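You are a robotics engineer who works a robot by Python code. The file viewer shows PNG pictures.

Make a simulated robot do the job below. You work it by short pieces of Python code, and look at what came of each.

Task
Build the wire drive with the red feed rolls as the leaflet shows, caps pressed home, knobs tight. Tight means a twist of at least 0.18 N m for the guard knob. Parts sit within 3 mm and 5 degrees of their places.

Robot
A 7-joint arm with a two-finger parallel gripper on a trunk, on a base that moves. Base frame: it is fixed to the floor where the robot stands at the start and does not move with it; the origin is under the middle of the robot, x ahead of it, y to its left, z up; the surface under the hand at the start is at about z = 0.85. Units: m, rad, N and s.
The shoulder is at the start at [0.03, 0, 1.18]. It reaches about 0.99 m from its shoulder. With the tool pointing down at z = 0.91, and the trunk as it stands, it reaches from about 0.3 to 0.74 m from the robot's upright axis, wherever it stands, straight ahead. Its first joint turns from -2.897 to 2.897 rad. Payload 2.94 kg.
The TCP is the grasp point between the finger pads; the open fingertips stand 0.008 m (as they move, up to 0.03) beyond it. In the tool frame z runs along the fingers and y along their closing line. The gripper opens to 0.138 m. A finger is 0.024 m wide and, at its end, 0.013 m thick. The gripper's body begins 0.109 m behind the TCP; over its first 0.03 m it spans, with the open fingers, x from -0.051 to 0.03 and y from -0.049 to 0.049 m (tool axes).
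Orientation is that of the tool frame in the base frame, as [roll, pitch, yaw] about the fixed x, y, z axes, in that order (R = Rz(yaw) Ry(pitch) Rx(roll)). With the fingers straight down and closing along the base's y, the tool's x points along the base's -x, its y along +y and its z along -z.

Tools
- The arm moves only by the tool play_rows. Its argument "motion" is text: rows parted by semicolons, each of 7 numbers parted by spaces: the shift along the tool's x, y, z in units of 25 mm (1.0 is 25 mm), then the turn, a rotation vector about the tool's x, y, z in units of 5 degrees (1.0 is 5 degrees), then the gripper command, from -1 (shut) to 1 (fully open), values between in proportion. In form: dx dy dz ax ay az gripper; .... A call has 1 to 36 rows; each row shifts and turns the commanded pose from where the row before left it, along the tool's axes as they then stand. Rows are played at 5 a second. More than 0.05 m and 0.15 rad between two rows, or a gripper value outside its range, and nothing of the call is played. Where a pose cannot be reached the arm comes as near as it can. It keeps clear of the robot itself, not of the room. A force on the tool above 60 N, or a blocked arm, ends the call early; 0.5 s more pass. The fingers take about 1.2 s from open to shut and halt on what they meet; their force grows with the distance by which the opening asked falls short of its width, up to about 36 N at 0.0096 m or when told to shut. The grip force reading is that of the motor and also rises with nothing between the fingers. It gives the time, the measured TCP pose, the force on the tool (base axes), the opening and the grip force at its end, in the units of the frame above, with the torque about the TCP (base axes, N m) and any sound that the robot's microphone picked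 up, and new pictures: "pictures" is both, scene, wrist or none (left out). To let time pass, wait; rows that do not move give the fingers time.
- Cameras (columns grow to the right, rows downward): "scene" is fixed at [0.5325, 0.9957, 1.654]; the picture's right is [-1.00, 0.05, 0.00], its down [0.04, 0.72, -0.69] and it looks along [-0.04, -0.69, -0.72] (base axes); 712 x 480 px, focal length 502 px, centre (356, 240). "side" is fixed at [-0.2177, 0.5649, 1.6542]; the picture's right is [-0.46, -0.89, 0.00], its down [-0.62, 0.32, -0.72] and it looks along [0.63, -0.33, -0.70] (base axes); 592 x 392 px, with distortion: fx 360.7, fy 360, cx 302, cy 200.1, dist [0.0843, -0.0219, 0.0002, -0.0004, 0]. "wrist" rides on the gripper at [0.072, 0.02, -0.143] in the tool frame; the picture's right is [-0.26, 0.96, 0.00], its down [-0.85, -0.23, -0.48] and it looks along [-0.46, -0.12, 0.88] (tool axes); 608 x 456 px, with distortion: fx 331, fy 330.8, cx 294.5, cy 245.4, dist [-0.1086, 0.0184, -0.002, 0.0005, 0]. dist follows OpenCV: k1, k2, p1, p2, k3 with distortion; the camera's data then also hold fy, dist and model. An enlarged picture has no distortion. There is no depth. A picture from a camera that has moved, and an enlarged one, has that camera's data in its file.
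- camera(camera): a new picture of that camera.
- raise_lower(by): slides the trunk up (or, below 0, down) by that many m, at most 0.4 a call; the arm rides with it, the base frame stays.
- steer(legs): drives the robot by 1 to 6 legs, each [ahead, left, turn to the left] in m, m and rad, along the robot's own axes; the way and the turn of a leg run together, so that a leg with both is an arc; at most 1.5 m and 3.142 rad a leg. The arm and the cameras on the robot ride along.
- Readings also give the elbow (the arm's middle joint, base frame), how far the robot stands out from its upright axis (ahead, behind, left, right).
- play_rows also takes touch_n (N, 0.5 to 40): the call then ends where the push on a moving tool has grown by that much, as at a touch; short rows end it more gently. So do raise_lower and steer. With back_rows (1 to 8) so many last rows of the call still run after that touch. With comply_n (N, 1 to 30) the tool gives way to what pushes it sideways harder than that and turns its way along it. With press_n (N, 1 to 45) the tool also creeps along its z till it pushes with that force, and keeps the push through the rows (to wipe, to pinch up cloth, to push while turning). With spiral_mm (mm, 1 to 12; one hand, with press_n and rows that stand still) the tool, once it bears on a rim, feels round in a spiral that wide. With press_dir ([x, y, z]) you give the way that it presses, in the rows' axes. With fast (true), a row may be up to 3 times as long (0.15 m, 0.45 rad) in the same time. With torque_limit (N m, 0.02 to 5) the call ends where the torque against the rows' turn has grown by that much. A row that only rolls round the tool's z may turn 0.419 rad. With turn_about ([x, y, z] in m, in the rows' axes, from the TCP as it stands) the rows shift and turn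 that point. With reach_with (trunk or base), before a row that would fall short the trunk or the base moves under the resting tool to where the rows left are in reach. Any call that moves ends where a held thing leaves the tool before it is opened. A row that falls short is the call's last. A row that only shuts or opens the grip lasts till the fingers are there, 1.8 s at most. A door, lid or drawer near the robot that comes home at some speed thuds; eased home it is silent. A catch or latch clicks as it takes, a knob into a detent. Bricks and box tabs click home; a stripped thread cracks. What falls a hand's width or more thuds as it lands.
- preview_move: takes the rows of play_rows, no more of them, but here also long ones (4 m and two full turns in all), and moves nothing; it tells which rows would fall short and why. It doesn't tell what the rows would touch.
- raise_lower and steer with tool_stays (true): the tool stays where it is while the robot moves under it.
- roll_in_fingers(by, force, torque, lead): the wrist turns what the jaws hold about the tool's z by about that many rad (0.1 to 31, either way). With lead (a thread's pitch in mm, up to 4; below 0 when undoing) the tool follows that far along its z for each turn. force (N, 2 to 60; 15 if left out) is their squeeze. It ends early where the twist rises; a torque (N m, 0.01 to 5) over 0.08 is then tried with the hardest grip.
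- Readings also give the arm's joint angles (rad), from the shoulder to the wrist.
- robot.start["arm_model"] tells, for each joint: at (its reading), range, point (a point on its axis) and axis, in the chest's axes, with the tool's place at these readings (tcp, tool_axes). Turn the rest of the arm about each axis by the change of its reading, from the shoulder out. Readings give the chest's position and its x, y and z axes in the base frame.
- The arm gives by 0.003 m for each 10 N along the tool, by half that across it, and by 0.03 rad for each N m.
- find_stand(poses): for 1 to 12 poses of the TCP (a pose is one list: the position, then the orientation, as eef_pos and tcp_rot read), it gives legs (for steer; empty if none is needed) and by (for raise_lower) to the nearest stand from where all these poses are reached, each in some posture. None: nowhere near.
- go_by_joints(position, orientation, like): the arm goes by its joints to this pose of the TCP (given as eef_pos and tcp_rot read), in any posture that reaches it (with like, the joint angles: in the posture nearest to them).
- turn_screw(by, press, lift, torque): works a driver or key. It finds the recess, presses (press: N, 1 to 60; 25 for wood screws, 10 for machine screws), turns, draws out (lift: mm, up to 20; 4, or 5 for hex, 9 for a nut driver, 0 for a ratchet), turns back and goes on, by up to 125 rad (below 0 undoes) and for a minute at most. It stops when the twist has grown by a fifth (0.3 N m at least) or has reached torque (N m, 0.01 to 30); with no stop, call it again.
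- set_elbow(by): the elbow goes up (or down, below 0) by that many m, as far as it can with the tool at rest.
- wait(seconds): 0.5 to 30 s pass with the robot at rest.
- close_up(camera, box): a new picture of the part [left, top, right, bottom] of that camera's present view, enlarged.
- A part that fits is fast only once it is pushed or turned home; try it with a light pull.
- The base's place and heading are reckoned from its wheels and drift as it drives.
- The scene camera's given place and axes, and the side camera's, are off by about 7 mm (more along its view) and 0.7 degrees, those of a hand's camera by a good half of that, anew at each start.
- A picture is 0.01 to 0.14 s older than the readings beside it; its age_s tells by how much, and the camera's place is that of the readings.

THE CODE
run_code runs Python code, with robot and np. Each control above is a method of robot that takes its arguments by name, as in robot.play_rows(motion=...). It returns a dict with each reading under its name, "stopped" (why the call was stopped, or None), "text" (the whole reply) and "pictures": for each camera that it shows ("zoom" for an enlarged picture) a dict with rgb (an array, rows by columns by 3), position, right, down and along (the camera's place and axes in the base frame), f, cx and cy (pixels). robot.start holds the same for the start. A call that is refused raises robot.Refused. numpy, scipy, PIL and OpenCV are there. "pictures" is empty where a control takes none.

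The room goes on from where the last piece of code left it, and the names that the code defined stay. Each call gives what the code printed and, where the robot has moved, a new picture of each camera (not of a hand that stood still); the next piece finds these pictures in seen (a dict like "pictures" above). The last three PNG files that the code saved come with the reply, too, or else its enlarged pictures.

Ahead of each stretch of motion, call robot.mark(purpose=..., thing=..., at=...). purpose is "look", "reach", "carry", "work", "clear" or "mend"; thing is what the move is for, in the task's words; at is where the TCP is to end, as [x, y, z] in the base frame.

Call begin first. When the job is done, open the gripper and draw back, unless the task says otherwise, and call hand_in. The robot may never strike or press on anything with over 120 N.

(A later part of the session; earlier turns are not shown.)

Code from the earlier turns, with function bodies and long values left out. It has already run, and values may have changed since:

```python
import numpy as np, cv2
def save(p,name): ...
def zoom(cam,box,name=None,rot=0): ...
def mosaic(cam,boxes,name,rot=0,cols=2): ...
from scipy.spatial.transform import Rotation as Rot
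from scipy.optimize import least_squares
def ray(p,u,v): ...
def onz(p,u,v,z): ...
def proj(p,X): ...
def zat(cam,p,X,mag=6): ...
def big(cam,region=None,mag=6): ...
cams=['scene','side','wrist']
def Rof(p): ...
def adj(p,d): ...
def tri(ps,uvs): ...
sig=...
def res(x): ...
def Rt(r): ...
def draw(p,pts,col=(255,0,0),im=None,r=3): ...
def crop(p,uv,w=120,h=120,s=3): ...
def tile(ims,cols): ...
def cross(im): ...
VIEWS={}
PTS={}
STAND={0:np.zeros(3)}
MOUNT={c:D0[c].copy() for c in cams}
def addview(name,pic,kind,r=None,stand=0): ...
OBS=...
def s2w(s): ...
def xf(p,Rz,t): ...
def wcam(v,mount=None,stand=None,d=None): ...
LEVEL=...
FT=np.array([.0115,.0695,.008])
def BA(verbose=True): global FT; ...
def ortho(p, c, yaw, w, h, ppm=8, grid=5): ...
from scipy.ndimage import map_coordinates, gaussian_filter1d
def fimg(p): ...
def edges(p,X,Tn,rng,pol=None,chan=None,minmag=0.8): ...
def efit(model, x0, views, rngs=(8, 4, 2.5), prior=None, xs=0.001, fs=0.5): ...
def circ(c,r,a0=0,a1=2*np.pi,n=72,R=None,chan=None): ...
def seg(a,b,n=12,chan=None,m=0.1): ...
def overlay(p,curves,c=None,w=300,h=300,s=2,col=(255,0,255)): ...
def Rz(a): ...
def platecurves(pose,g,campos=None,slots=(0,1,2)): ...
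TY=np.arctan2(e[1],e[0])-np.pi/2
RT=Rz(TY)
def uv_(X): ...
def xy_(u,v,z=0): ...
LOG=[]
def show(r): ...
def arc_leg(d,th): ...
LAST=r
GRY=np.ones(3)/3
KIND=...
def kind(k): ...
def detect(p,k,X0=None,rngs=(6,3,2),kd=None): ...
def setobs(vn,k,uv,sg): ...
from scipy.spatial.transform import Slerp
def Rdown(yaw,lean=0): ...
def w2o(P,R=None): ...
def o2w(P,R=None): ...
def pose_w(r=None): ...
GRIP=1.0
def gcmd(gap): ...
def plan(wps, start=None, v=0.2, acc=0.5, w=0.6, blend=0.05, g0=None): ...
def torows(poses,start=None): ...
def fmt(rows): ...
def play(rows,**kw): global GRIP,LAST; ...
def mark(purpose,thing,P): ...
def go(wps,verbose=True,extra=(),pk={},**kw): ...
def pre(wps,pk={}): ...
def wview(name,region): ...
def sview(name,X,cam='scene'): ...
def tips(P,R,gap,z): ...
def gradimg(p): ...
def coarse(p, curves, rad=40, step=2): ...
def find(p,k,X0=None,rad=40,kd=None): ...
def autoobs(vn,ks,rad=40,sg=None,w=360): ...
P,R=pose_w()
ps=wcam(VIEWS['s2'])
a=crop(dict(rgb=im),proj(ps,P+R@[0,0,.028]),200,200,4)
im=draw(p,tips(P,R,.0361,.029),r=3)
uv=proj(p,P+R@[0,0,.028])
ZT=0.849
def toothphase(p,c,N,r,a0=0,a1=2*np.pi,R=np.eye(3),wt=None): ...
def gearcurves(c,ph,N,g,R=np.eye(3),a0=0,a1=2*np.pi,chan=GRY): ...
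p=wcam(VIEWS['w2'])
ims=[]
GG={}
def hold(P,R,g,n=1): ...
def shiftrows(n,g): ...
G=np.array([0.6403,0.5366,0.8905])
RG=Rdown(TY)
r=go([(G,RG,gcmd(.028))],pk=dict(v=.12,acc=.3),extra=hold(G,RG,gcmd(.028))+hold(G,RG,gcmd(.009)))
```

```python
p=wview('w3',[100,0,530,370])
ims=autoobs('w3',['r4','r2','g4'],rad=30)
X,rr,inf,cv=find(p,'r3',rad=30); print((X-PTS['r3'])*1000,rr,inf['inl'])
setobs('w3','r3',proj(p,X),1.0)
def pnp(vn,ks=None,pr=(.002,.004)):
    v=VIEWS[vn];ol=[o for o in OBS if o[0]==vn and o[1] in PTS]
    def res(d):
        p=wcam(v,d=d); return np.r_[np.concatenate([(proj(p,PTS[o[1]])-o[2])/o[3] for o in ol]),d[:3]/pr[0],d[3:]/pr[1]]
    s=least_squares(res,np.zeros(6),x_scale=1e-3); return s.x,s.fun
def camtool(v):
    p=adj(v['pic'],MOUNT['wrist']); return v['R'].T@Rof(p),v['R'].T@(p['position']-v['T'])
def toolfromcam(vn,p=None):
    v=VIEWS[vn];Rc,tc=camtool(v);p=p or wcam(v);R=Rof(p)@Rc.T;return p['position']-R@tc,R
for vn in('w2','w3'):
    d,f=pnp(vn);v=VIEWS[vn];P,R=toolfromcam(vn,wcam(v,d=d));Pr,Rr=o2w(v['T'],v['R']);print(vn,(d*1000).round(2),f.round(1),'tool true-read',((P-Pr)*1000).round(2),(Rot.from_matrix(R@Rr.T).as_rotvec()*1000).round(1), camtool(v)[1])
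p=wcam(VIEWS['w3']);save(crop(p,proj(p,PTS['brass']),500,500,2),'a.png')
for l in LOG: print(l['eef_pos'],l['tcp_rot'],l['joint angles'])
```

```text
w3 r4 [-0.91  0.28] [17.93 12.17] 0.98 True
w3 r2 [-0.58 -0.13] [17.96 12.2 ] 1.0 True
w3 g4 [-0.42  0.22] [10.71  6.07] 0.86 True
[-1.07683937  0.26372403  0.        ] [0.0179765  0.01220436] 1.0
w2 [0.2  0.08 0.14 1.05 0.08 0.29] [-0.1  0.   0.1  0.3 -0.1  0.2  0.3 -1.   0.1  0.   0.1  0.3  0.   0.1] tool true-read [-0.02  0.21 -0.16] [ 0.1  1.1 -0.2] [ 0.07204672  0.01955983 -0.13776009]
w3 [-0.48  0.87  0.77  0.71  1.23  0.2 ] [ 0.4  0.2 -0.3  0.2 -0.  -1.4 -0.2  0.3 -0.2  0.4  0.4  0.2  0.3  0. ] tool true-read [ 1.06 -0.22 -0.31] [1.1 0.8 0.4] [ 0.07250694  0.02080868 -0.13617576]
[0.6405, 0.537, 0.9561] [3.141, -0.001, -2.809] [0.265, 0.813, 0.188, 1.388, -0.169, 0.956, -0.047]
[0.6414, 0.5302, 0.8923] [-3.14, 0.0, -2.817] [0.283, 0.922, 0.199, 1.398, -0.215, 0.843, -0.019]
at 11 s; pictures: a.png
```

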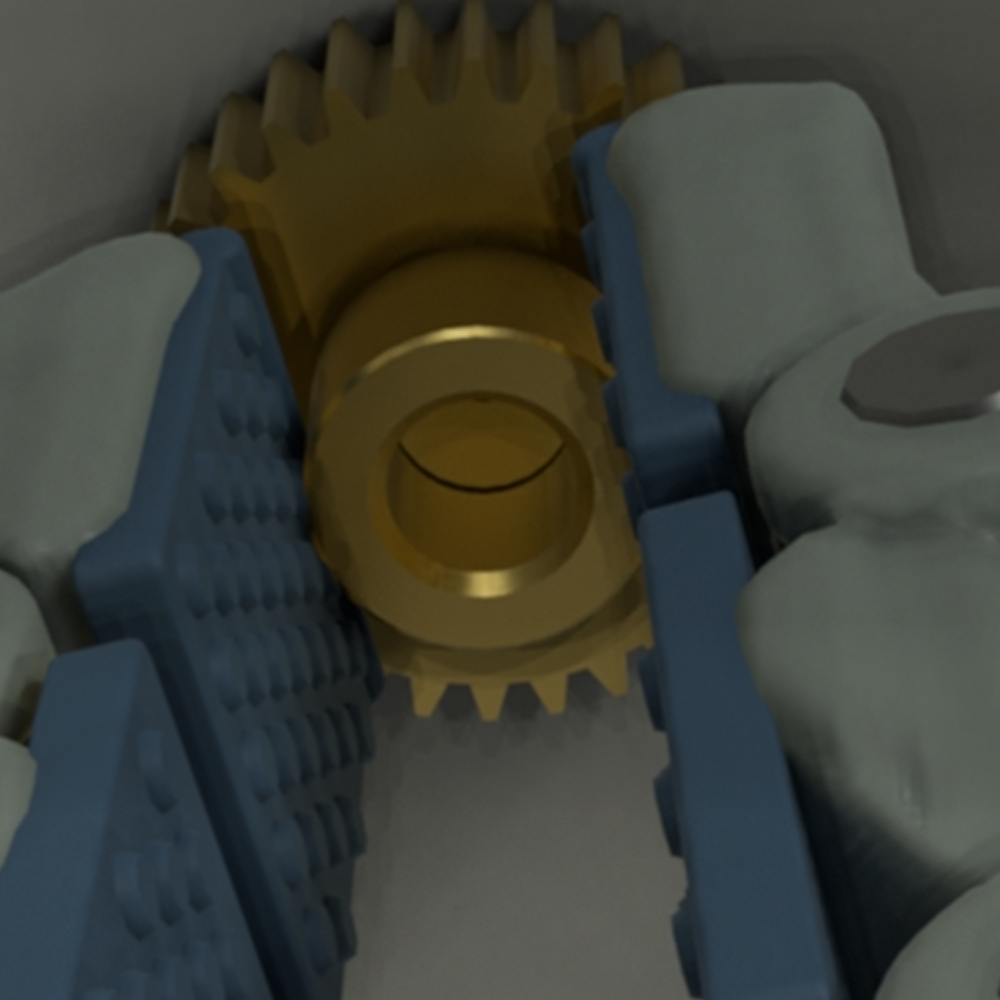

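```python
for vn in('wrist0','w1','w2','w3'):
    v=VIEWS[vn];p=v['pic'];print(vn,(v['R'].T@(p['position']-v['T'])).round(5),(Rot.from_matrix(v['R'].T@Rof(p)).as_rotvec()).round(4))
print(seen['wrist']['position'],VIEWS['w3']['pic']['position'],LAST['eef_pos'])
r=robot.camera(camera='wrist'); print(r['text']); print(r['pictures']['wrist']['position'],r.get('eef_pos'))
am=robot.start['arm_model']
def fk(q,chest=np.zeros(3),cR=np.eye(3),full=False):
    Tm=np.eye(4);pts=[]
    for i in range(7):
        ax=np.array(am['axis'][i]);ax=ax/np.linalg.norm(ax);pt=np.array(am['point'][i]);Rj=Rot.from_rotvec(ax*(q[i]-am['at'][i])).as_matrix()
        pts.append(Tm[:3,:3]@pt+Tm[:3,3]);A=np.eye(4);A[:3,:3]=Rj;A[:3,3]=pt-Rj@pt;Tm=Tm@A
    P=chest+cR@(Tm[:3,:3]@am['tcp']+Tm[:3,3]);R=cR@Tm[:3,:3]@np.array(am['tool_axes']).T
    return (P,R,[chest+cR@a for a in pts]) if full else (P,R)
for l in LOG:
    P,R=fk(l['joint angles'],np.array(l['chest position']),np.array(l['chest axes']).T); print(((P-l['eef_pos'])*1000).round(2),(Rot.from_matrix(R@Rt(l).T).as_rotvec()*1000).round(1))
```

```text
wrist0 [ 0.07315  0.02068 -0.1417 ] [-0.3476 -0.4593  1.7945]
w1 [ 0.07271  0.02158 -0.14289] [-0.3498 -0.4556  1.7915]
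w2 [ 0.07402  0.01989 -0.14301] [-0.3484 -0.4571  1.7934]
w3 [ 0.07447  0.02114 -0.14143] [-0.3463 -0.4559  1.7925]
[0.564  0.5267 1.0337] [0.564  0.5267 1.0337] [0.6414, 0.5302, 0.8923]
taken
[0.564  0.5267 1.0337] None
[-1.23 -1.18  0.59] [-1.8 -1.9 -0.4]
[-1.36 -0.79 -1.29] [-0.3  0.3 -0.9]
at 11 s; pictures: none, as the robot has not moved
```

```python
import inspect
src_fix=True
VPR=np.array([.0006,.0006,.0006,.0015,.0015,.0015])
def BA(verbose=True,fixpts=False):
    global FT
    pn=[k for k in PTS if sum(o[1]==k for o in OBS)>=2]; wv=[n for n,v in VIEWS.items() if v['kind']=='wrist' and any(o[0]==n for o in OBS)]; sn=[k for k in STAND if k!=0 and any(VIEWS[n]['stand']==k for n in wv)]
    x0=np.r_[np.concatenate([MOUNT[c] for c in cams]),FT,np.concatenate([STAND[k] for k in sn]+[[]]),np.concatenate([VIEWS[n]['d'] for n in wv]),np.concatenate([PTS[k] for k in pn])]
    byv={}
    for o in OBS:
        if o[1] in pn or o[1].startswith('T:'): byv.setdefault(o[0],[]).append(o)
    def unpack(x):
        m={c:x[6*i:6*i+6] for i,c in enumerate(cams)};f=x[18:21];i=21;sd_=dict(STAND)
        for k in sn: sd_[k]=x[i:i+3];i+=3
        d={}
        for n in wv: d[n]=x[i:i+6];i+=6
        return m,f,sd_,d,dict(zip(pn,x[i:].reshape(-1,3)))
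    def res(x,det=False):
        m,f,sd_,d,P=unpack(x);r=[];D=[]
        for n,ol in byv.items():
            v=VIEWS[n];p=wcam(v,m,sd_,d.get(n));X=[]
            for o in ol:
                if o[1].startswith('T:'):
                    q=f*[1 if o[1][3]=='+' else -1,1 if o[1][2]=='+' else -1,1]
                    pw=p if v['kind']=='wrist' else wcam(VIEWS['wrist0'],m,sd_,d['wrist0'])
                    Rc,tc=CT(m['wrist']);Rw=Rof(pw)@Rc.T;X.append(pw['position']+Rw@(q-tc))
                else: X.append(P[o[1]])
            e=np.atleast_2d(proj(p,np.array(X)))-np.array([o[2] for o in ol]); r.append((e/np.array([o[3] for o in ol])[:,None]).ravel())
            if det: D+=[(n,o[1],ee.round(1)) for o,ee in zip(ol,e) if np.linalg.norm(ee)>2*o[3]]
        for c in cams: r.append(m[c]/sig[c])
        r.append((f-[.0115,.0695,.008])/[.001,.0007,.0007])
        for k in sn: r.append(sd_[k]/[.05,.05,.05])
        for n in wv: r.append(d[n]/VPR)
        for g in LEVEL:
            g=[k for k in g if k in P]
            if len(g)>1: zz=np.array([P[k][2] for k in g]); r.append((zz-zz.mean())/.0002)
        return D if det else np.concatenate(r)
    s=least_squares(res,x0,loss='soft_l1',f_scale=2,x_scale=0.001,max_nfev=15)
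    m,f,sd_,d,P=unpack(s.x); MOUNT.update(m);FT=f;STAND.update(sd_);PTS.update(P)
    for n in wv: VIEWS[n]['d']=d[n]
    if verbose:
        print('rms',np.sqrt(np.mean(s.fun**2)).round(2),'FT',f.round(4)); print({c:m[c].round(4) for c in cams}); print('stands',{k:v.round(4) for k,v in STAND.items()}); print('out',res(s.x,True))
    return s
def updnom():
    global NOMR,NOMT
    vs=[v for v in VIEWS.values() if v['kind']=='wrist']
    NOMR=Rot.from_matrix([v['R'].T@Rof(v['pic']) for v in vs]).mean().as_matrix(); NOMT=np.mean([v['R'].T@(v['pic']['position']-v['T']) for v in vs],0)
def CT(m=None):
    m=MOUNT['wrist'] if m is None else m; return NOMR@Rot.from_rotvec(m[3:]).as_matrix(),NOMT+NOMR@m[:3]
def toolof(p):
    Rc,tc=CT();R=Rof(p)@Rc.T;return p['position']-R@tc,R
def toolcam(pic):
    Rc,tc=CT();q=dict(pic);q['position']=tc;q['right'],q['down'],q['along']=Rc.T;return q
updnom(); s=BA(); print(NOMT,CT()[1])
for k in ('brass','g4','r3','pA','pS','gh1','tc','g3'): print(k,PTS[k].round(4))
ZT=PTS['r3'][2]-.012
p=wcam(VIEWS['w3']); Pg,Rg=toolof(p)
X,rr,inf,cv=find(p,'brass',np.r_[PTS['brass'][:2],ZT+.020],rad=30)
m=lambda x,i:gearcurves([x[0],x[1],ZT+.010],x[2],32,GG[32],a0=TY-.45,a1=TY+.3)+[circ([x[0],x[1],ZT+.020],.0050),circ([x[0],x[1],ZT+.020],.0079,a0=TY-.9,a1=TY+.9)]
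x,inf=efit(m,np.r_[X[:2],0.0985],[p],rngs=(4,2,2)); print(X,x,inf['med'],inf['inl'])
INH=Rg.T@(np.r_[x[:2],ZT]-Pg); print('bottom centre in tool',INH,'axis',Rg.T@[0,0,1], 'tool',Pg)
save(overlay(p,m(x,0),PTS['brass'],w=420,h=420,s=2),'a.png')
# clearance model
def tridist(X,A,B,C):
    n=np.cross(B-A,C-A);n/=np.linalg.norm(n);d=(X-A)@n;Q=X-d[:,None]*n
    ins=np.ones(len(X),bool);best=np.full(len(X),9.)
    for a,b in((A,B),(B,C),(C,A)):
        ins&=(np.cross(b-a,Q-a)@n)>=0;t=np.clip((X-a)@(b-a)/((b-a)@(b-a)),0,1);best=np.minimum(best,np.linalg.norm(X-a-t[:,None]*(b-a),axis=1))
    return np.where(ins,np.abs(d),best)
def leafdist(X):
    U=X@RT; l=uv_(PTS['ltl']);b=uv_(PTS['lbl']);vr=uv_(PTS['lbr'])[1]
    A=np.array([b[0],b[1],ZT]);B=np.array([b[0],vr,ZT]);C=np.array([l[0]+.003,vr,l[2]]);D=l+[.003,0,0]
    d=np.minimum(tridist(U,A,B,C),tridist(U,A,C,D))
    for v in (.15,-.11): d=np.minimum(d,tridist(U,np.array([b[0],v,ZT]),np.array([.76,v,ZT]),np.array([l[0],v,l[2]])))
    return d
def boxpts(x,y,z,n=(3,3,3)): return np.array([[a,b,c] for a in np.linspace(*x,n[0]) for b in np.linspace(*y,n[1]) for c in np.linspace(*z,n[2])])
HAND=np.concatenate([boxpts((-.031,.031),(-.05,.05),(-.185,-.105),(4,6,5)),boxpts((-.052,-.03),(-.02,.02),(-.18,-.115)),boxpts((.06,.098),(.0,.04),(-.185,-.135)),boxpts((-.015,.015),(-.05,.05),(-.1,.03),(2,5,7))*[1,1,1],
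  np.array([[.04*np.cos(a),.04*np.sin(a),z] for a in np.arange(12)*np.pi/6 for z in(-.2,-.23,-.26,-.29)])])
def shoulder():
    return o2w(np.array(LAST['chest position'])+np.array(LAST['chest axes'])[0]*.03)[0]
def elbowup(Wr,S):
    d=Wr-S;L=np.linalg.norm(d);a,b=.3616,.3516
    if L>a+b: return None,L
    e=d/L;t=(a*a-b*b+L*L)/(2*L);up=np.array([0,0,1.])-e[2]*e;up/=np.linalg.norm(up);return S+e*t+up*np.sqrt(max(0,a*a-t*t)),L
def check(poses,S=None):
    S=shoulder() if S is None else S;dl=df=dw=9;Ls=[]
    for P,R,g in poses:
        X=P+HAND@R.T;dl=min(dl,leafdist(X).min());dw=min(dw,.945-(X@RT)[:,0].max());Wr=P-R[:,2]*.272;E,L=elbowup(Wr,S);Ls.append(L)
        if E is not None: df=min(df,leafdist(Wr+np.linspace(0,1,20)[:,None]*(E-Wr)).min()-.045)
    print('rows %d clear: hand-leaflet %.3f forearm-leaflet %.3f wall %.3f reach %.3f..%.3f'%(len(poses),dl,df,dw,min(Ls),max(Ls)))
P,R=pose_w();RG=Rdown(TY)
Hv=PTS['pS']+[0,0,.012]-RG@INH
wp=[(P+[0,0,.06],RG,None),(xy_(.58,.32,1.03),None,None),(np.r_[Hv[:2],1.025],None,None),(Hv,None,None)]
check(plan(wp)); pre(wp)
```

```text
rms 0.37 FT [0.0119 0.0695 0.008 ]
{'scene': array([-0.0021,  0.0017, -0.0081, -0.0097, -0.0061, -0.0015]), 'side': array([-0.0034, -0.0028, -0.0069,  0.0068, -0.0005,  0.0044]), 'wrist': array([-0.0001, -0.0003,  0.0062, -0.0033,  0.0028,  0.0024])}
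stands {0: array([0., 0., 0.]), 1: array([0.0016, 0.0009, 0.0073])}
out []
[ 0.07358903  0.02082466 -0.1422596 ] [ 0.07099204  0.02000152 -0.13673482]
brass [0.6403 0.5358 0.8687]
g4 [0.7256 0.5481 0.8705]
r3 [0.5401 0.5476 0.8613]
pA [0.3562 0.3146 0.9339]
pS [0.3594 0.2778 0.9219]
gh1 [ 0.6102 -0.0738  0.8555]
tc [ 0.4517 -0.2929  0.8481]
g3 [0.4171 0.0101 0.8705]
[0.64070195 0.53477967 0.86928959] [0.64053244 0.53478877 0.08751308] 0.55293630479528 0.73125
bottom centre in tool [-0.00081447  0.00032466  0.04195741] axis [ 0.00149713 -0.00119034 -0.99999817] tool [0.63991168 0.5342837  0.89124853]
rows 16 clear: hand-leaflet 0.018 forearm-leaflet 0.057 wall 0.112 reach 0.343..0.589
16 every row is in reach
at 11 s; pictures: scene, wrist, side, a.png
```

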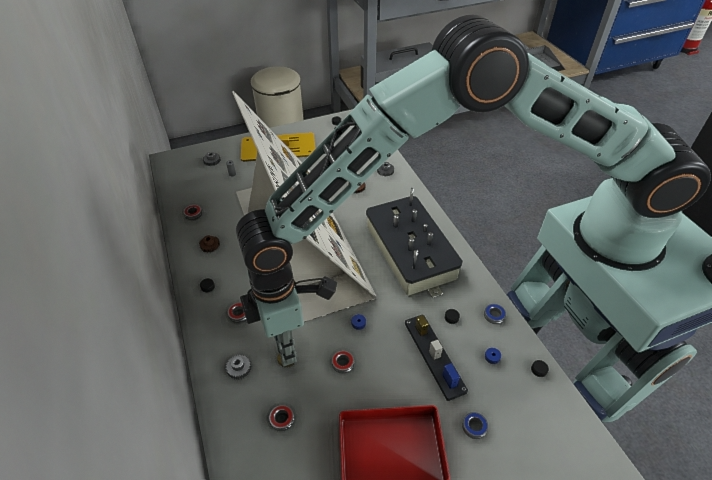

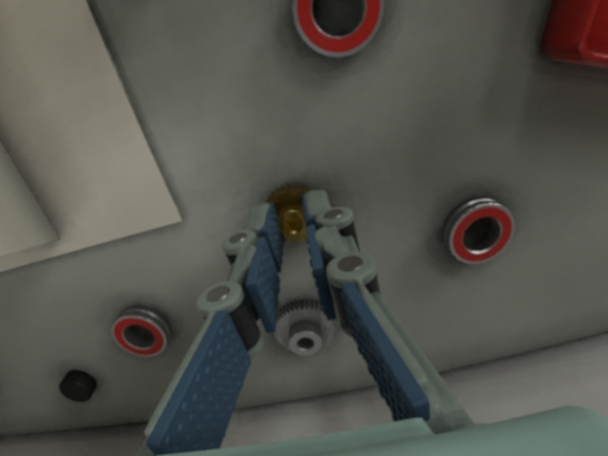

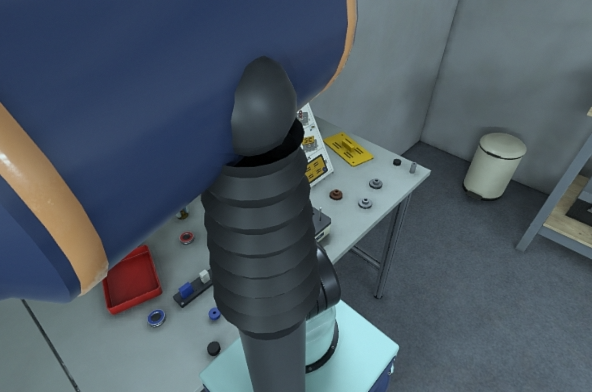

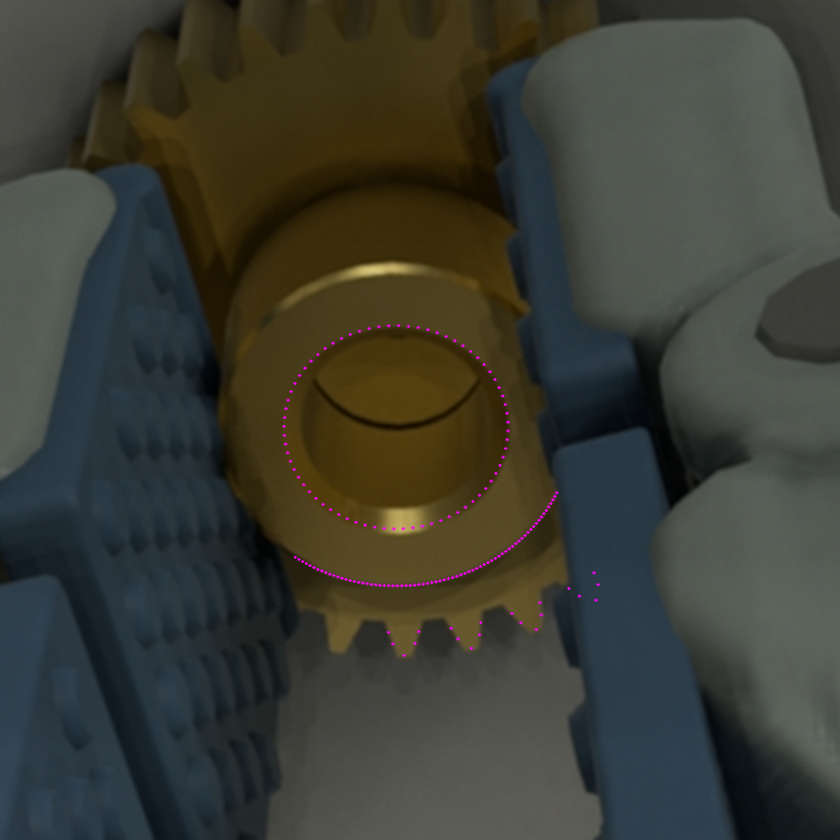

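```python
wp=[(P+xy_(-.005,.02,.06),RG,None),(xy_(.60,.35,1.03),None,None),(np.r_[Hv[:2],1.025],None,None),(Hv,None,None)]
check(plan(wp))
mark('carry','brass gear',Hv-[0,0,.028])
r=go(wp)
p=wview('w4',[90,20,500,300])
def pinsobs(vn,ks,rad=30):
    return autoobs(vn,ks,rad=rad,w=200)
im=draw(p,[PTS[k] for k in('pS','pA','pB','pC','pD','tL','tR')],r=5)
save(cv2.resize(im,None,fx=.6,fy=.6,interpolation=cv2.INTER_AREA),'a.png')
```

```text
rows 16 clear: hand-leaflet 0.031 forearm-leaflet 0.059 wall 0.113 reach 0.343..0.587
t 14.9 pos [0.3591 0.2761 0.9743] rot [ 3.141e+00  2.000e-03 -2.815e+00] F [0.2, 0.1, -0.5] Tq [-0.02, 0.0, 0.0] gap 0.0156 gf 24.0 stop None
 rows 16 err mm [ 1.42  0.99 -1.57] rot err mrad [ 1.2 -1.7 -0.7] uv [0.4315 0.1445 0.9743] elbow [0.28  0.306 1.52 ] J [0.806, 0.237, -0.005, 2.332, 0.003, 0.571, -0.817]
at 15 s; pictures: scene, wrist, side, a.png
```

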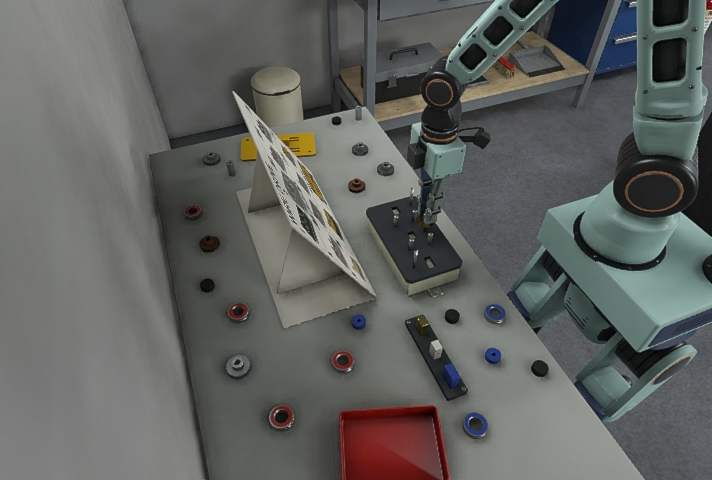

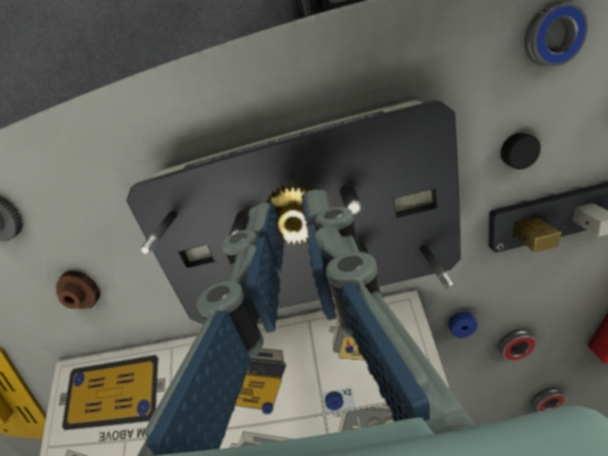

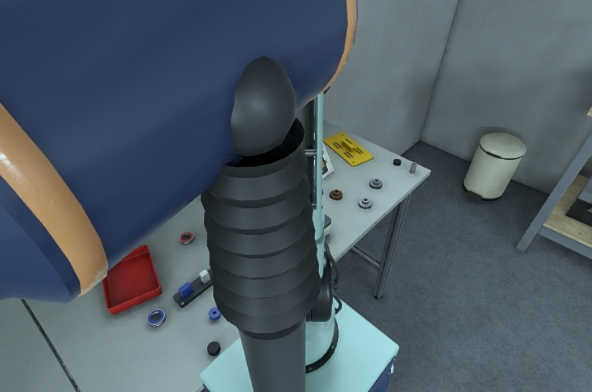

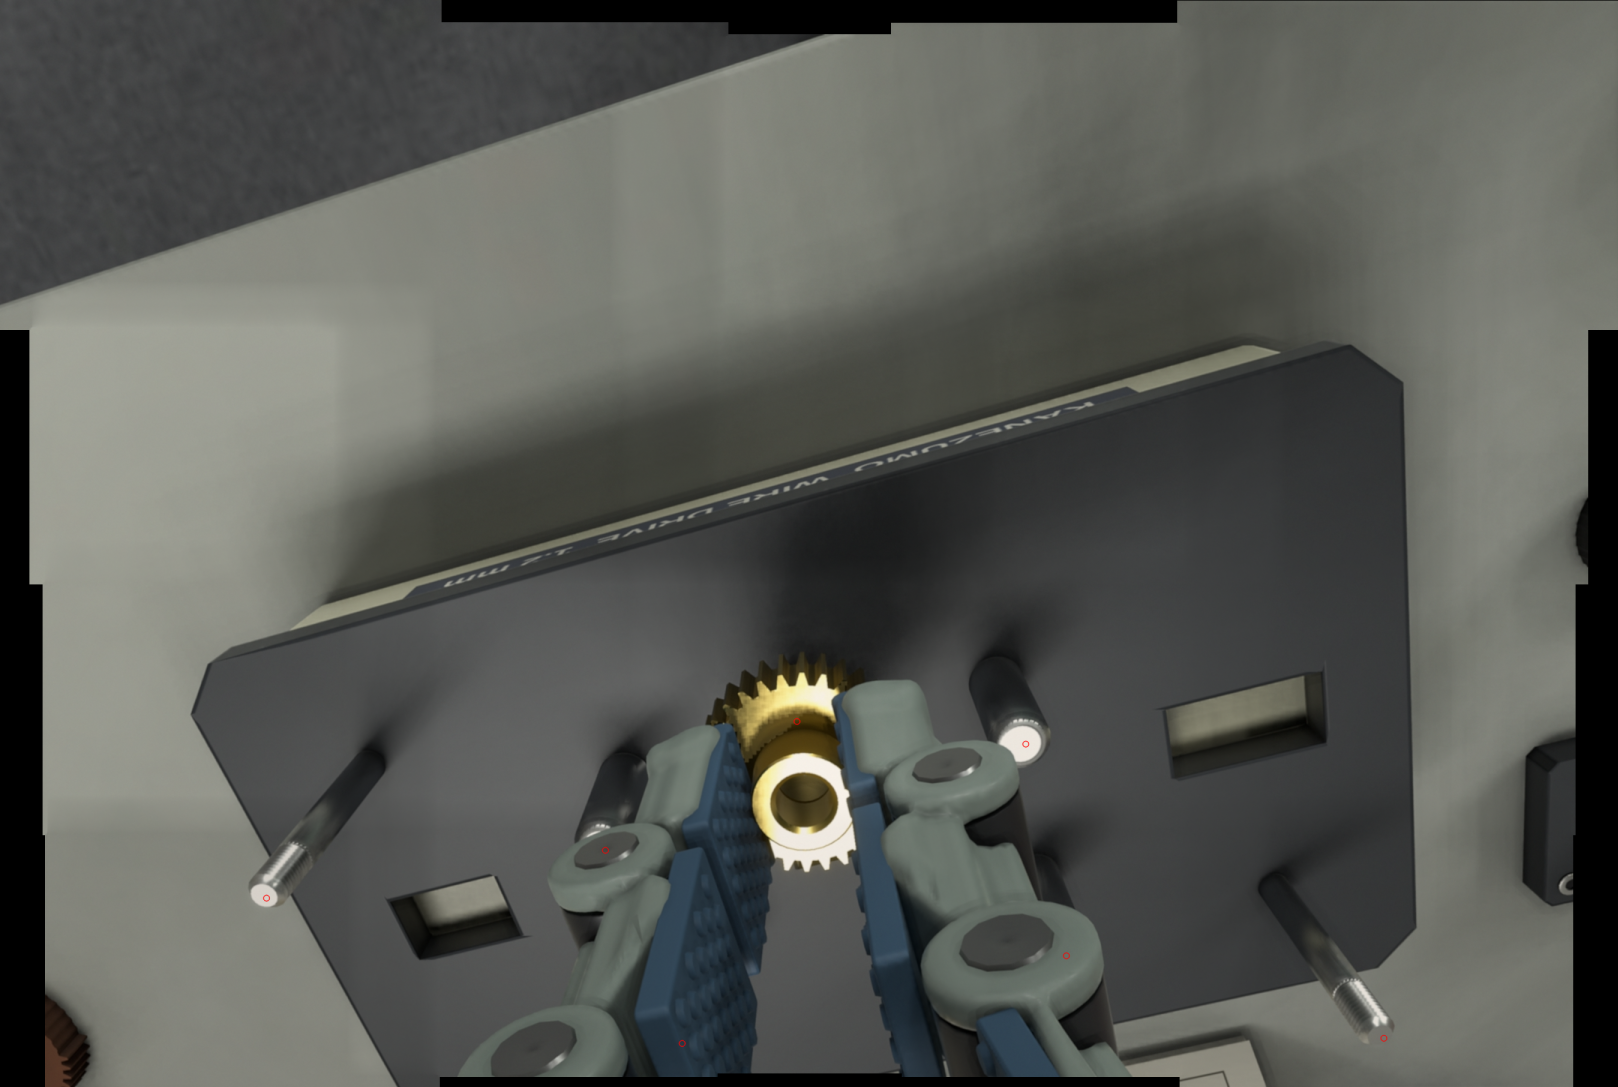

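```python
def handmask(p,gap,extra=(),tipz=.030):
    # mask of pixels hidden by the fingers (tool-frame boxes), p is any posed version of a wrist picture
    q=toolcam(p);M=np.zeros(p['rgb'].shape[:2],np.uint8)
    bs=[]
    for s_ in(-1,1):
        y0=s_*(gap/2-.0015)
        bs+=[boxpts((-.0135,.0135),(y0,s_*(gap/2+.0155)),(tipz-.03,tipz+.002),(2,2,2)),boxpts((-.016,.016),(y0,s_*(gap/2+.023)),(tipz-.08,tipz-.02),(2,2,2)),boxpts((-.016,.016),(y0,s_*(gap/2+.035)),(-.085,tipz-.07),(2,2,2))]
    for b in bs+list(extra): cv2.fillConvexPoly(M,cv2.convexHull(proj(q,b).astype(np.int32)),1)
    return M
def cylpts(c,r,z0,z1,R=np.eye(3)): return np.concatenate([circ(np.array(c)+R@[0,0,z],r,n=24,R=R)[0] for z in(z0,z1)])
def addmask(M,p,ptsets):
    for b in ptsets: cv2.fillConvexPoly(M,cv2.convexHull(proj(p,b).astype(np.int32)),1)
    return M
def vis(p,curves,M):
    out=[]
    for X,T_,ch in curves:
        uv=np.atleast_2d(proj(p,X)).astype(int);H,W=M.shape;ok=(uv[:,0]>0)&(uv[:,0]<W)&(uv[:,1]>0)&(uv[:,1]<H);ok[ok]=M[uv[ok,1],uv[ok,0]]==0;out.append(ok)
    return out
def sel(curves,oks): return [(X[o],T_[o],ch) for (X,T_,ch),o in zip(curves,oks) if o.sum()>1]
GN=['hx','hy','ch','th','ys','sx','syL','syM','syR','a','b','c','hp','hs','tx','ty','ht','rp','rs','rt']
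GD=dict(zip(GN,np.array([62,110,8,10,80,7.4,14.9,9.8,11.7,21,35.9,29.9,29,17,36,82.3,50,3.5,2.7,2])/1000))
def dlocal(g): return dict(pA=(-g['a'],g['b'],g['hp']),pB=(-g['a'],-g['b'],g['hp']),pC=(g['a'],g['b'],g['hp']),pD=(g['a'],-g['b'],g['hp']),pS=(-g['c'],0,g['hs']),tL=(g['tx'],g['ty'],g['ht']),tR=(-g['tx'],-g['ty'],g['ht']))
def drivecurves(pose,g,campos,slots='LMR',pins=('pA','pB','pC','pD','pS','tL','tR')):
    c=np.array(pose[:3]);R=Rz(pose[3]);L=lambda a,b,z=0:c+R@np.array([a,b,z]);out=[];hx,hy,ch=g['hx'],g['hy'],g['ch']
    poly=np.array([(hx,hy-ch),(hx-ch,hy),(-hx+ch,hy),(-hx,hy-ch),(-hx,-hy+ch),(-hx+ch,-hy),(hx-ch,-hy),(hx,-hy+ch)]);cl=R.T@(campos-c)
    for i in range(8):
        a,b=poly[i],poly[(i+1)%8];n=np.array([(b-a)[1],-(b-a)[0]]);n/=np.linalg.norm(n);d=(cl[:2]-a)@n/cl[2];N=6 if i%2==0 else 40
        if d<-.02 or d>.12: out.append(seg(L(*a),L(*b),n=N,m=.15 if N==6 else .03))
        if d>.12: out.append(seg(L(*a,-g['th']),L(*b,-g['th']),n=N,m=.15 if N==6 else .03))
    for j in slots:
        cy_={'L':g['ys'],'M':0,'R':-g['ys']}[j];sx=g['sx'];sy=g['sy'+j];q=[(sx,cy_+sy),(-sx,cy_+sy),(-sx,cy_-sy),(sx,cy_-sy)]
        for i in range(4): out.append(seg(L(*q[i]),L(*q[(i+1)%4]),n=10,m=.15))
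    dl=dlocal(g)
    for k in pins: out.append(circ(L(*dl[k]),g['rt' if k[0]=='t' else 'rs' if k=='pS' else 'rp'],n=24,chan=GRY))
    return out
DP=np.r_[np.mean([PTS[k] for k in('pA','pB','pC','pD')],0)-[0,0,.029],0.334]
vs=[wcam(VIEWS[n]) for n in('scene0','side0','wrist0')]
def pinsets(pose,g):
    dl=dlocal(g);return [cylpts(pose[:3]+Rz(pose[3])@np.r_[dl[k][:2],0],.0035 if k[0]=='t' else .0055,0,dl[k][2]-.004) for k in dl]
def m(x,i):
    g=dict(zip(GN,x[4:]));return drivecurves(x[:4],g,vs[i]['position'],pins=() if i==0 else ('pA','pB','pC','pD','pS','tL','tR'))
x,inf=efit(m,np.r_[DP,[GD[k] for k in GN]],vs,rngs=(4,2.5,2))
print(x[:4].round(5),dict(zip(GN,(x[4:]*1000).round(2))),inf['med'],inf['inl']);DP=x[:4];GD=dict(zip(GN,x[4:]))
def fitcam(p,curves,M=None,rngs=(12,6,3,2),pr=np.array([.002]*3+[.004]*3)):
    # refine the camera pose of p against fixed world curves
    if M is not None: curves=sel(curves,vis(p,curves,M))
    d=np.zeros(6)
    for rng in rngs:
        q=adj(p,d);data=[edges(q,X,T_,rng,chan=ch) for X,T_,ch in curves]
        def res(y):
            q=adj(p,y);return np.r_[np.concatenate([(((np.atleast_2d(proj(q,X))-e)*n).sum(1))[ok] for (X,T_,ch),(e,n,ok,m_) in zip(curves,data)]),y/pr]
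        s=least_squares(res,d,loss='cauchy',f_scale=max(.7,rng/4),x_scale=1e-3);d=s.x
    return adj(p,d),d,dict(med=round(float(np.median(np.abs(s.fun))),2),inl=round(float(np.mean(np.abs(s.fun)<1.5)),2),n=len(s.fun)),curves
p=wcam(VIEWS['w4']);M=handmask(p,LAST['finger_gap'],[cylpts(INH,.018,-.02,0)])
q,d,inf,cv=fitcam(p,drivecurves(DP,GD,p['position']),M);print((d*1000).round(2),inf)
im=overlay(q,cv,DP[:3]+Rz(DP[3])@[-.02,0,0],w=2300,h=1400,s=1); save(cv2.resize(im,None,fx=.8,fy=.8,interpolation=cv2.INTER_AREA),'a.png')
Pq,Rq=toolof(q); print('gear bottom - pin top (drive axes, mm)',Rz(DP[3]).T@(Pq+Rq@INH-DP[:3])*1000-np.array(dlocal(GD)['pS'])*1000, 'tilt',Rq[:,2])
```

```text
[0.38801 0.28743 0.90463 0.33182] {'hx': np.float64(61.67), 'hy': np.float64(109.61), 'ch': np.float64(7.74), 'th': np.float64(10.53), 'ys': np.float64(79.79), 'sx': np.float64(7.41), 'syL': np.float64(14.68), 'syM': np.float64(9.44), 'syR': np.float64(11.5), 'a': np.float64(20.85), 'b': np.float64(35.83), 'c': np.float64(29.69), 'hp': np.float64(29.43), 'hs': np.float64(17.01), 'tx': np.float64(35.99), 'ty': np.float64(81.87), 'ht': np.float64(50.13), 'rp': np.float64(3.43), 'rs': np.float64(2.61), 'rt': np.float64(2.0)} 0.24405308849985582 0.8436619718309859
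[ 0.52 -0.2  -0.39 -3.43  0.25  0.21] {'med': 0.56, 'inl': 0.69, 'n': 280}
gear bottom - pin top (drive axes, mm) [ 1.43799848  1.54719784 10.81970581] tilt [ 1.71168636e-03  9.44008615e-04 -9.99998089e-01]
at 15 s; pictures: a.png
```

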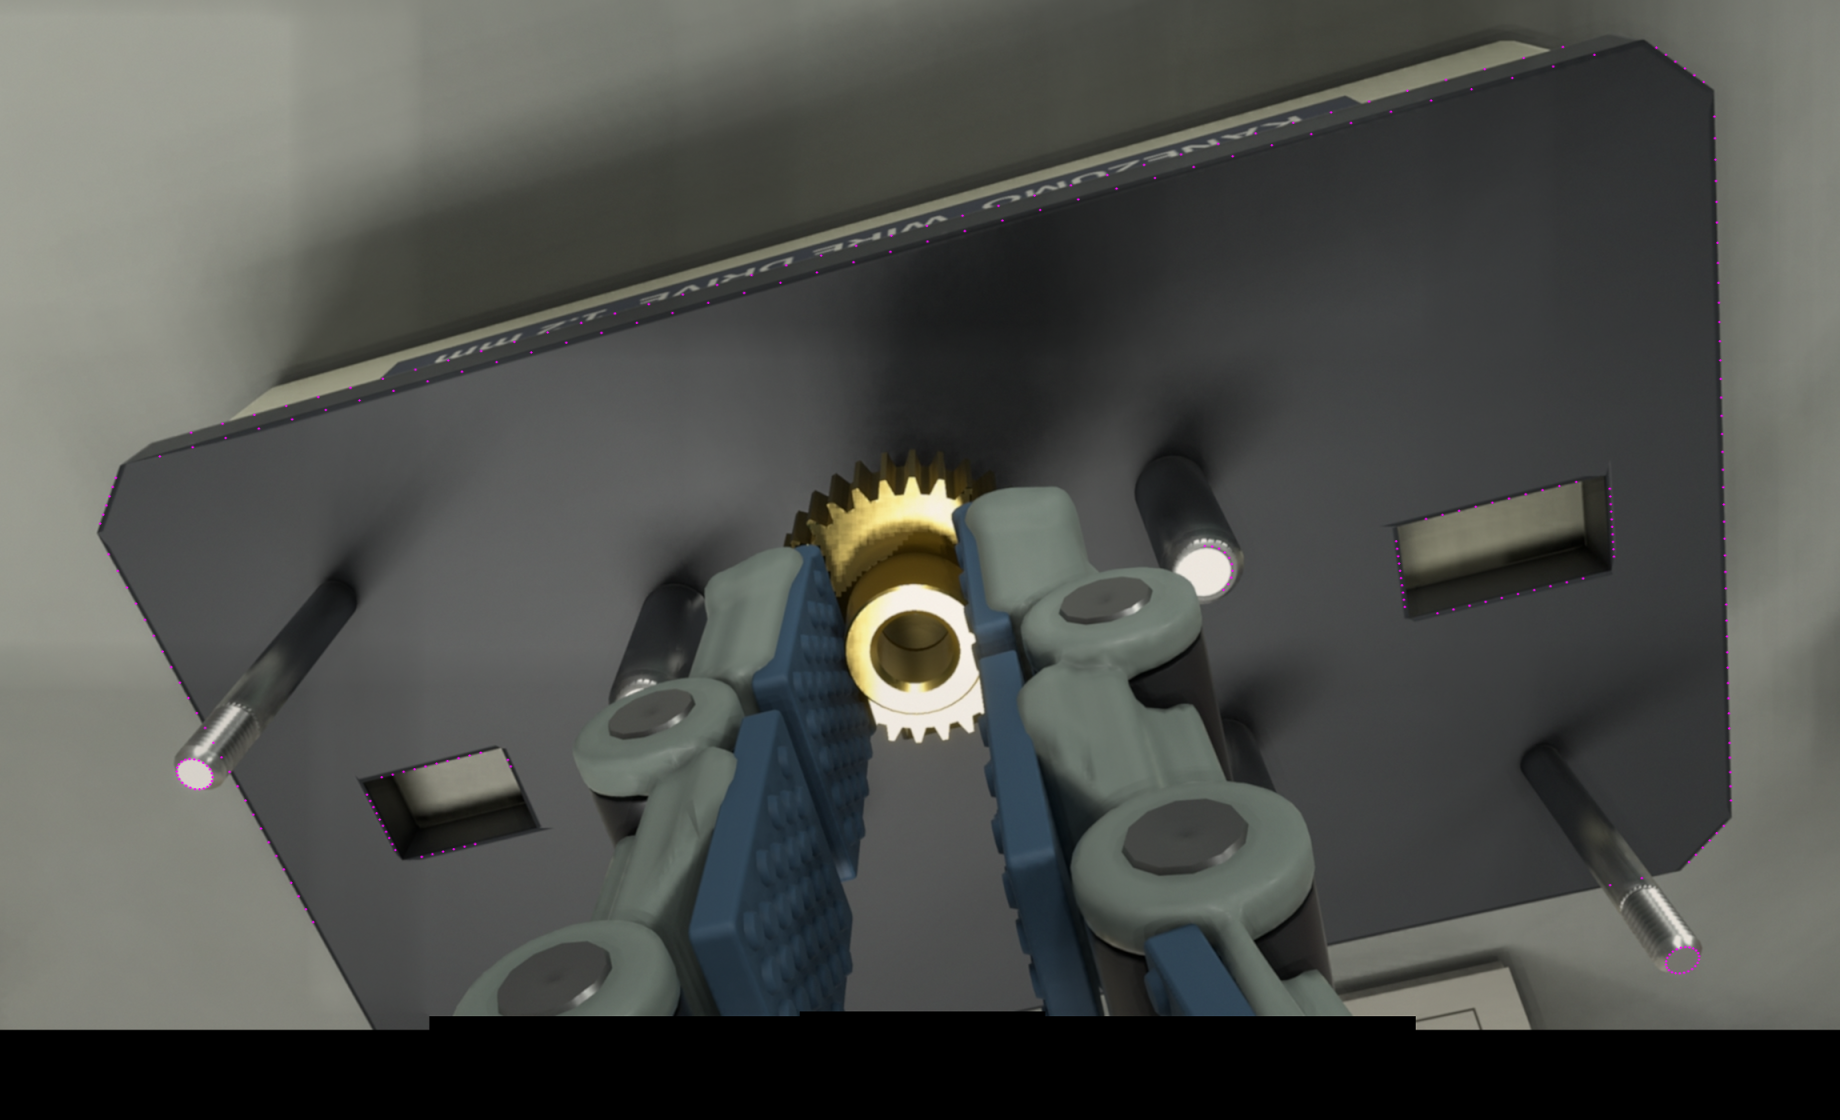

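```python
FLIP=np.diag([-1.,1,-1])   # part axes in the tool frame (part z up)
def fit_held_gear(pic,N,INH,gap,ph0=None,hubh=.020,rb=.005,freez=False,RP=FLIP):
    q=toolcam(pic);M=handmask(pic,gap+.001);r0=N/2000
    c=lambda x:np.array(x[:3])+RP@[0,0,.010]
    if ph0 is None: ph0=toothphase(q,c(INH),N,r0,a0=-.3,a1=.2,R=RP)[0]
    def m0(x): return gearcurves(c(x),x[3],N,GG[N],R=RP,chan=None)+[circ(np.array(x[:3])+RP@[0,0,hubh],rb,R=RP)]
    x0=np.r_[INH,ph0];oks=vis(q,m0(x0),M)
    x,inf=efit(lambda x,i:sel(m0(x),oks),x0,[q],rngs=(6,3,2),prior=np.array([.002,.002,.002 if freez else 1e-6,.05]))
    return x,inf,overlay(q,sel(m0(x),oks),c(x),w=640,h=640,s=1)
ims=[]
for vn in('w3','w4'):
  for fz in(False,True):
    x,inf,im=fit_held_gear(VIEWS[vn]['pic'],32,INH,.0156,ph0=0.0875-TY+2*np.pi/32,freez=fz);print(vn,fz,(x*1000).round(2),inf['med'],inf['inl'])
  ims.append(im)
ps=sview('s4',PTS['pS']+[0,0,.01]);Xb=Pq+Rq@INH
ims.append(overlay(ps,[circ(Xb,.0169,n=60),circ(Xb+[0,0,.01],.0169,n=60),circ(DP[:3]+Rz(DP[3])@dlocal(GD)['pS'],.0026,n=12)],Xb,w=160,h=160,s=4))
save(tile(ims,3),'a.png')
```

```text
w3 False [ -0.9    0.2   41.96 -52.78] 0.40118245139718334 0.8160919540229885
w3 True [ -0.32   0.41  40.64 -47.47] 0.26857872516596015 0.8255813953488372
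w4 False [ -0.91   0.24  41.96 -50.73] 0.27991720489367283 0.9534883720930233
w4 True [ -0.63   0.36  41.28 -48.63] 0.3155335881749781 1.0
at 15 s; pictures: a.png
```

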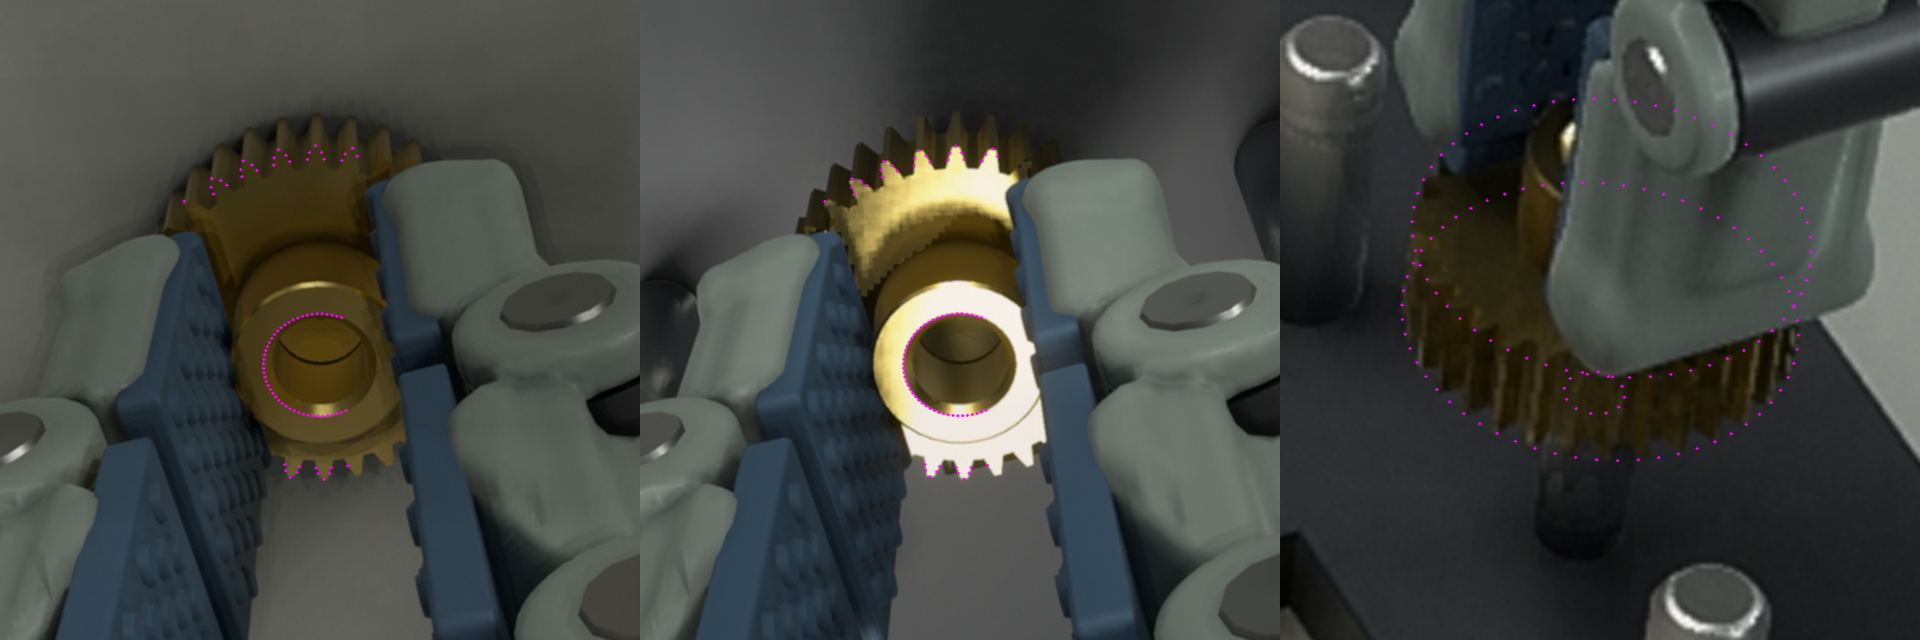

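```python
def dpt(k,z=None):
    l=np.array(dlocal(GD)[k]) if isinstance(k,str) else np.array(k,float)
    if z is not None: l=np.r_[l[:2],z]
    return DP[:3]+Rz(DP[3])@l
def line(P0_,P1,R0,R1,g,step=.004):
    n=max(1,int(np.ceil(np.linalg.norm(P1-P0_)/step)));sl=Slerp([0,1],Rot.from_matrix([R0,R1]))
    return [(P0_+(P1-P0_)*i/n,sl(i/n).as_matrix(),g) for i in range(1,n+1)]
def insert(Pq,Rq,INH,target,ztop,R1=None,over=.002,touch=4,gapz=.004,step=.004,**kw):
    # bring the part's bottom centre onto the axis by gapz over ztop, then straight down to target
    R1=Rq if R1 is None else R1
    A=np.r_[target[:2],ztop+gapz]-R1@INH;B=target-[0,0,over]-R1@INH
    poses=line(Pq,A,Rq,R1,GRIP,step)+line(A,B,R1,R1,GRIP,step);z0=LAST['eef_pos'][2]
    r=play(torows(poses,start=(Pq,Rq)),touch_n=touch,**kw);show(r)
    print('went down %.1f of %.1f mm to seat'%((z0-r['eef_pos'][2])*1000,(Pq[2]-(target-R1@INH)[2])*1000));return r
INH=np.array([-.0008,.0003,.0417])
mark('carry','brass gear',dpt('pS',0)-Rq@INH)
r=insert(Pq,Rq,INH,dpt('pS',0),dpt('pS')[2]); print(r['text'])
```

```text
t 17.0 pos [0.3556 0.2745 0.9525] rot [ 3.140e+00  3.000e-03 -2.814e+00] F [1.2, 0.3, -0.8] Tq [0.01, -0.03, -0.01] gap 0.0156 gf 23.9 stop stopped in row 8: the force on the tool changed by as much as was asked; the commanded pose now lies on the row's line, as far along as the tool got
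went down 21.8 of 28.1 mm to seat
time: 17.0
eef_pos: [0.3556, 0.2745, 0.9525]
tcp_rot: [3.14, 0.003, -2.814]
force: [1.2, 0.3, -0.8]
wrist_torque: [0.01, -0.03, -0.01]
finger_gap: 0.0156
grasp_force: 23.9
joint angles: [0.813, 0.298, -0.007, 2.346, 0.009, 0.496, -0.831]
elbow: [0.1843, 0.3712, 1.5137]
joints allow a turn about the tool's z of: [4.887, -3.316]
trunk travel left (down, up): [-0.401, 0.053]
robot x, y, heading: [0.0329, 0.4263, 0.322]
stands out: [0.312, 0.283, 0.283, 0.299]
chest position: [0.0323, 0.424, 1.1801]
chest axes: [[0.9486, 0.3165, -0.0001], [-0.3165, 0.9486, 0.0001], [0.0001, 0.0, 1.0]]
stopped in row 8: the force on the tool changed by as much as was asked; the commanded pose now lies on the row's line, as far along as the tool got
at 17 s; pictures: scene, wrist, side
```

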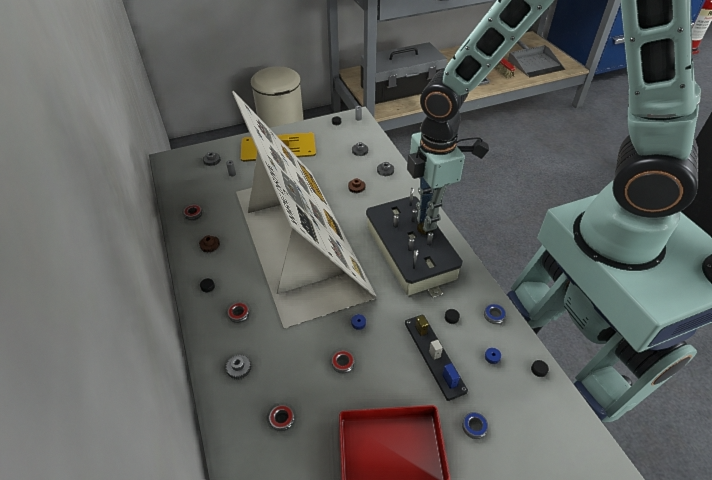

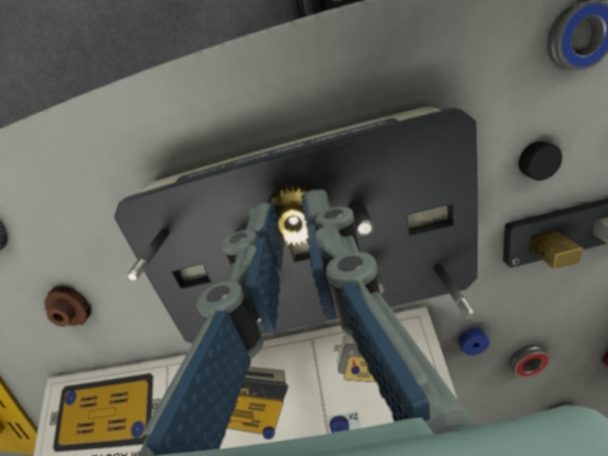

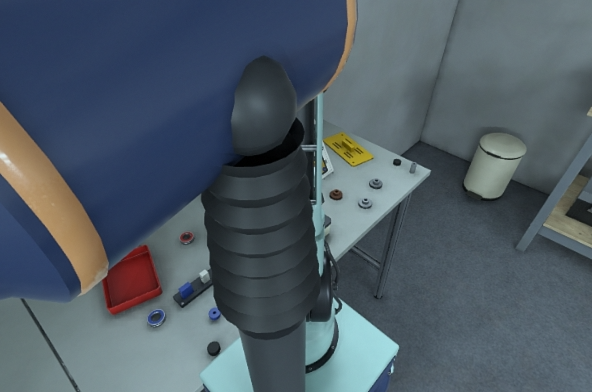

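```python
VN=[4]
def look(region=[100,60,500,330],extra=(),masks=(),slots='LR',pins=('pA','pB','pC','pD','tL','tR'),img=None,more=()):
    VN[0]+=1;vn='w%d'%VN[0];p=wview(vn,region);M=handmask(p,LAST['finger_gap'],extra);addmask(M,p,masks)
    q,d,inf,cv=fitcam(p,drivecurves(DP,GD,p['position'],slots=slots,pins=pins)+list(more),M,rngs=(16,8,4,2));Pq,Rq=toolof(q);VIEWS[vn]['q']=q
    Pr,Rr=pose_w();print(vn,inf,'vis-read mm',((Pq-Pr)*1000).round(2),'rot',(Rot.from_matrix(Rq@Rr.T).as_rotvec()*1000).round(1),'tilt',(Rz(DP[3]).T@Rq[:,2]*1000).round(1)[:2])
    if img:
        im=overlay(q,cv,None,w=2500,h=1600,s=1); save(cv2.resize(im,None,fx=.55,fy=.55,interpolation=cv2.INTER_AREA),img)
    return vn,q,Pq,Rq
def dloc(X): return Rz(DP[3]).T@(np.array(X)-DP[:3])*1000
vn,q,Pq,Rq=look(extra=[cylpts(INH,.018,-.02,0)],pins=('pA','tL','tR'))
for fz in(False,True):
    x,inf,im=fit_held_gear(VIEWS[vn]['pic'],32,INH,.0156,ph0=-.05,freez=fz);print((x*1000).round(2),inf['inl'],dloc(Pq+Rq@x[:3]).round(2))
ps=sview('s5',PTS['pS']);Xb=Pq+Rq@INH
save(tile([im,crop(ps,proj(ps,Xb),160,160,4)],2),'a.png')
```

```text
w5 {'med': 0.53, 'inl': 0.72, 'n': 276} vis-read mm [ 1.58  0.25 -1.28] rot [-0.3 -0.5 -2. ] tilt [3.3 1.2]
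[ -0.84   0.26  41.7  -62.66] 0.5833333333333334 [-3.062e+01 -3.000e-02  4.900e+00]
[ -1.26   0.13  42.6  -63.24] 0.6547619047619048 [-30.19  -0.16   4.  ]
at 17 s; pictures: a.png
```

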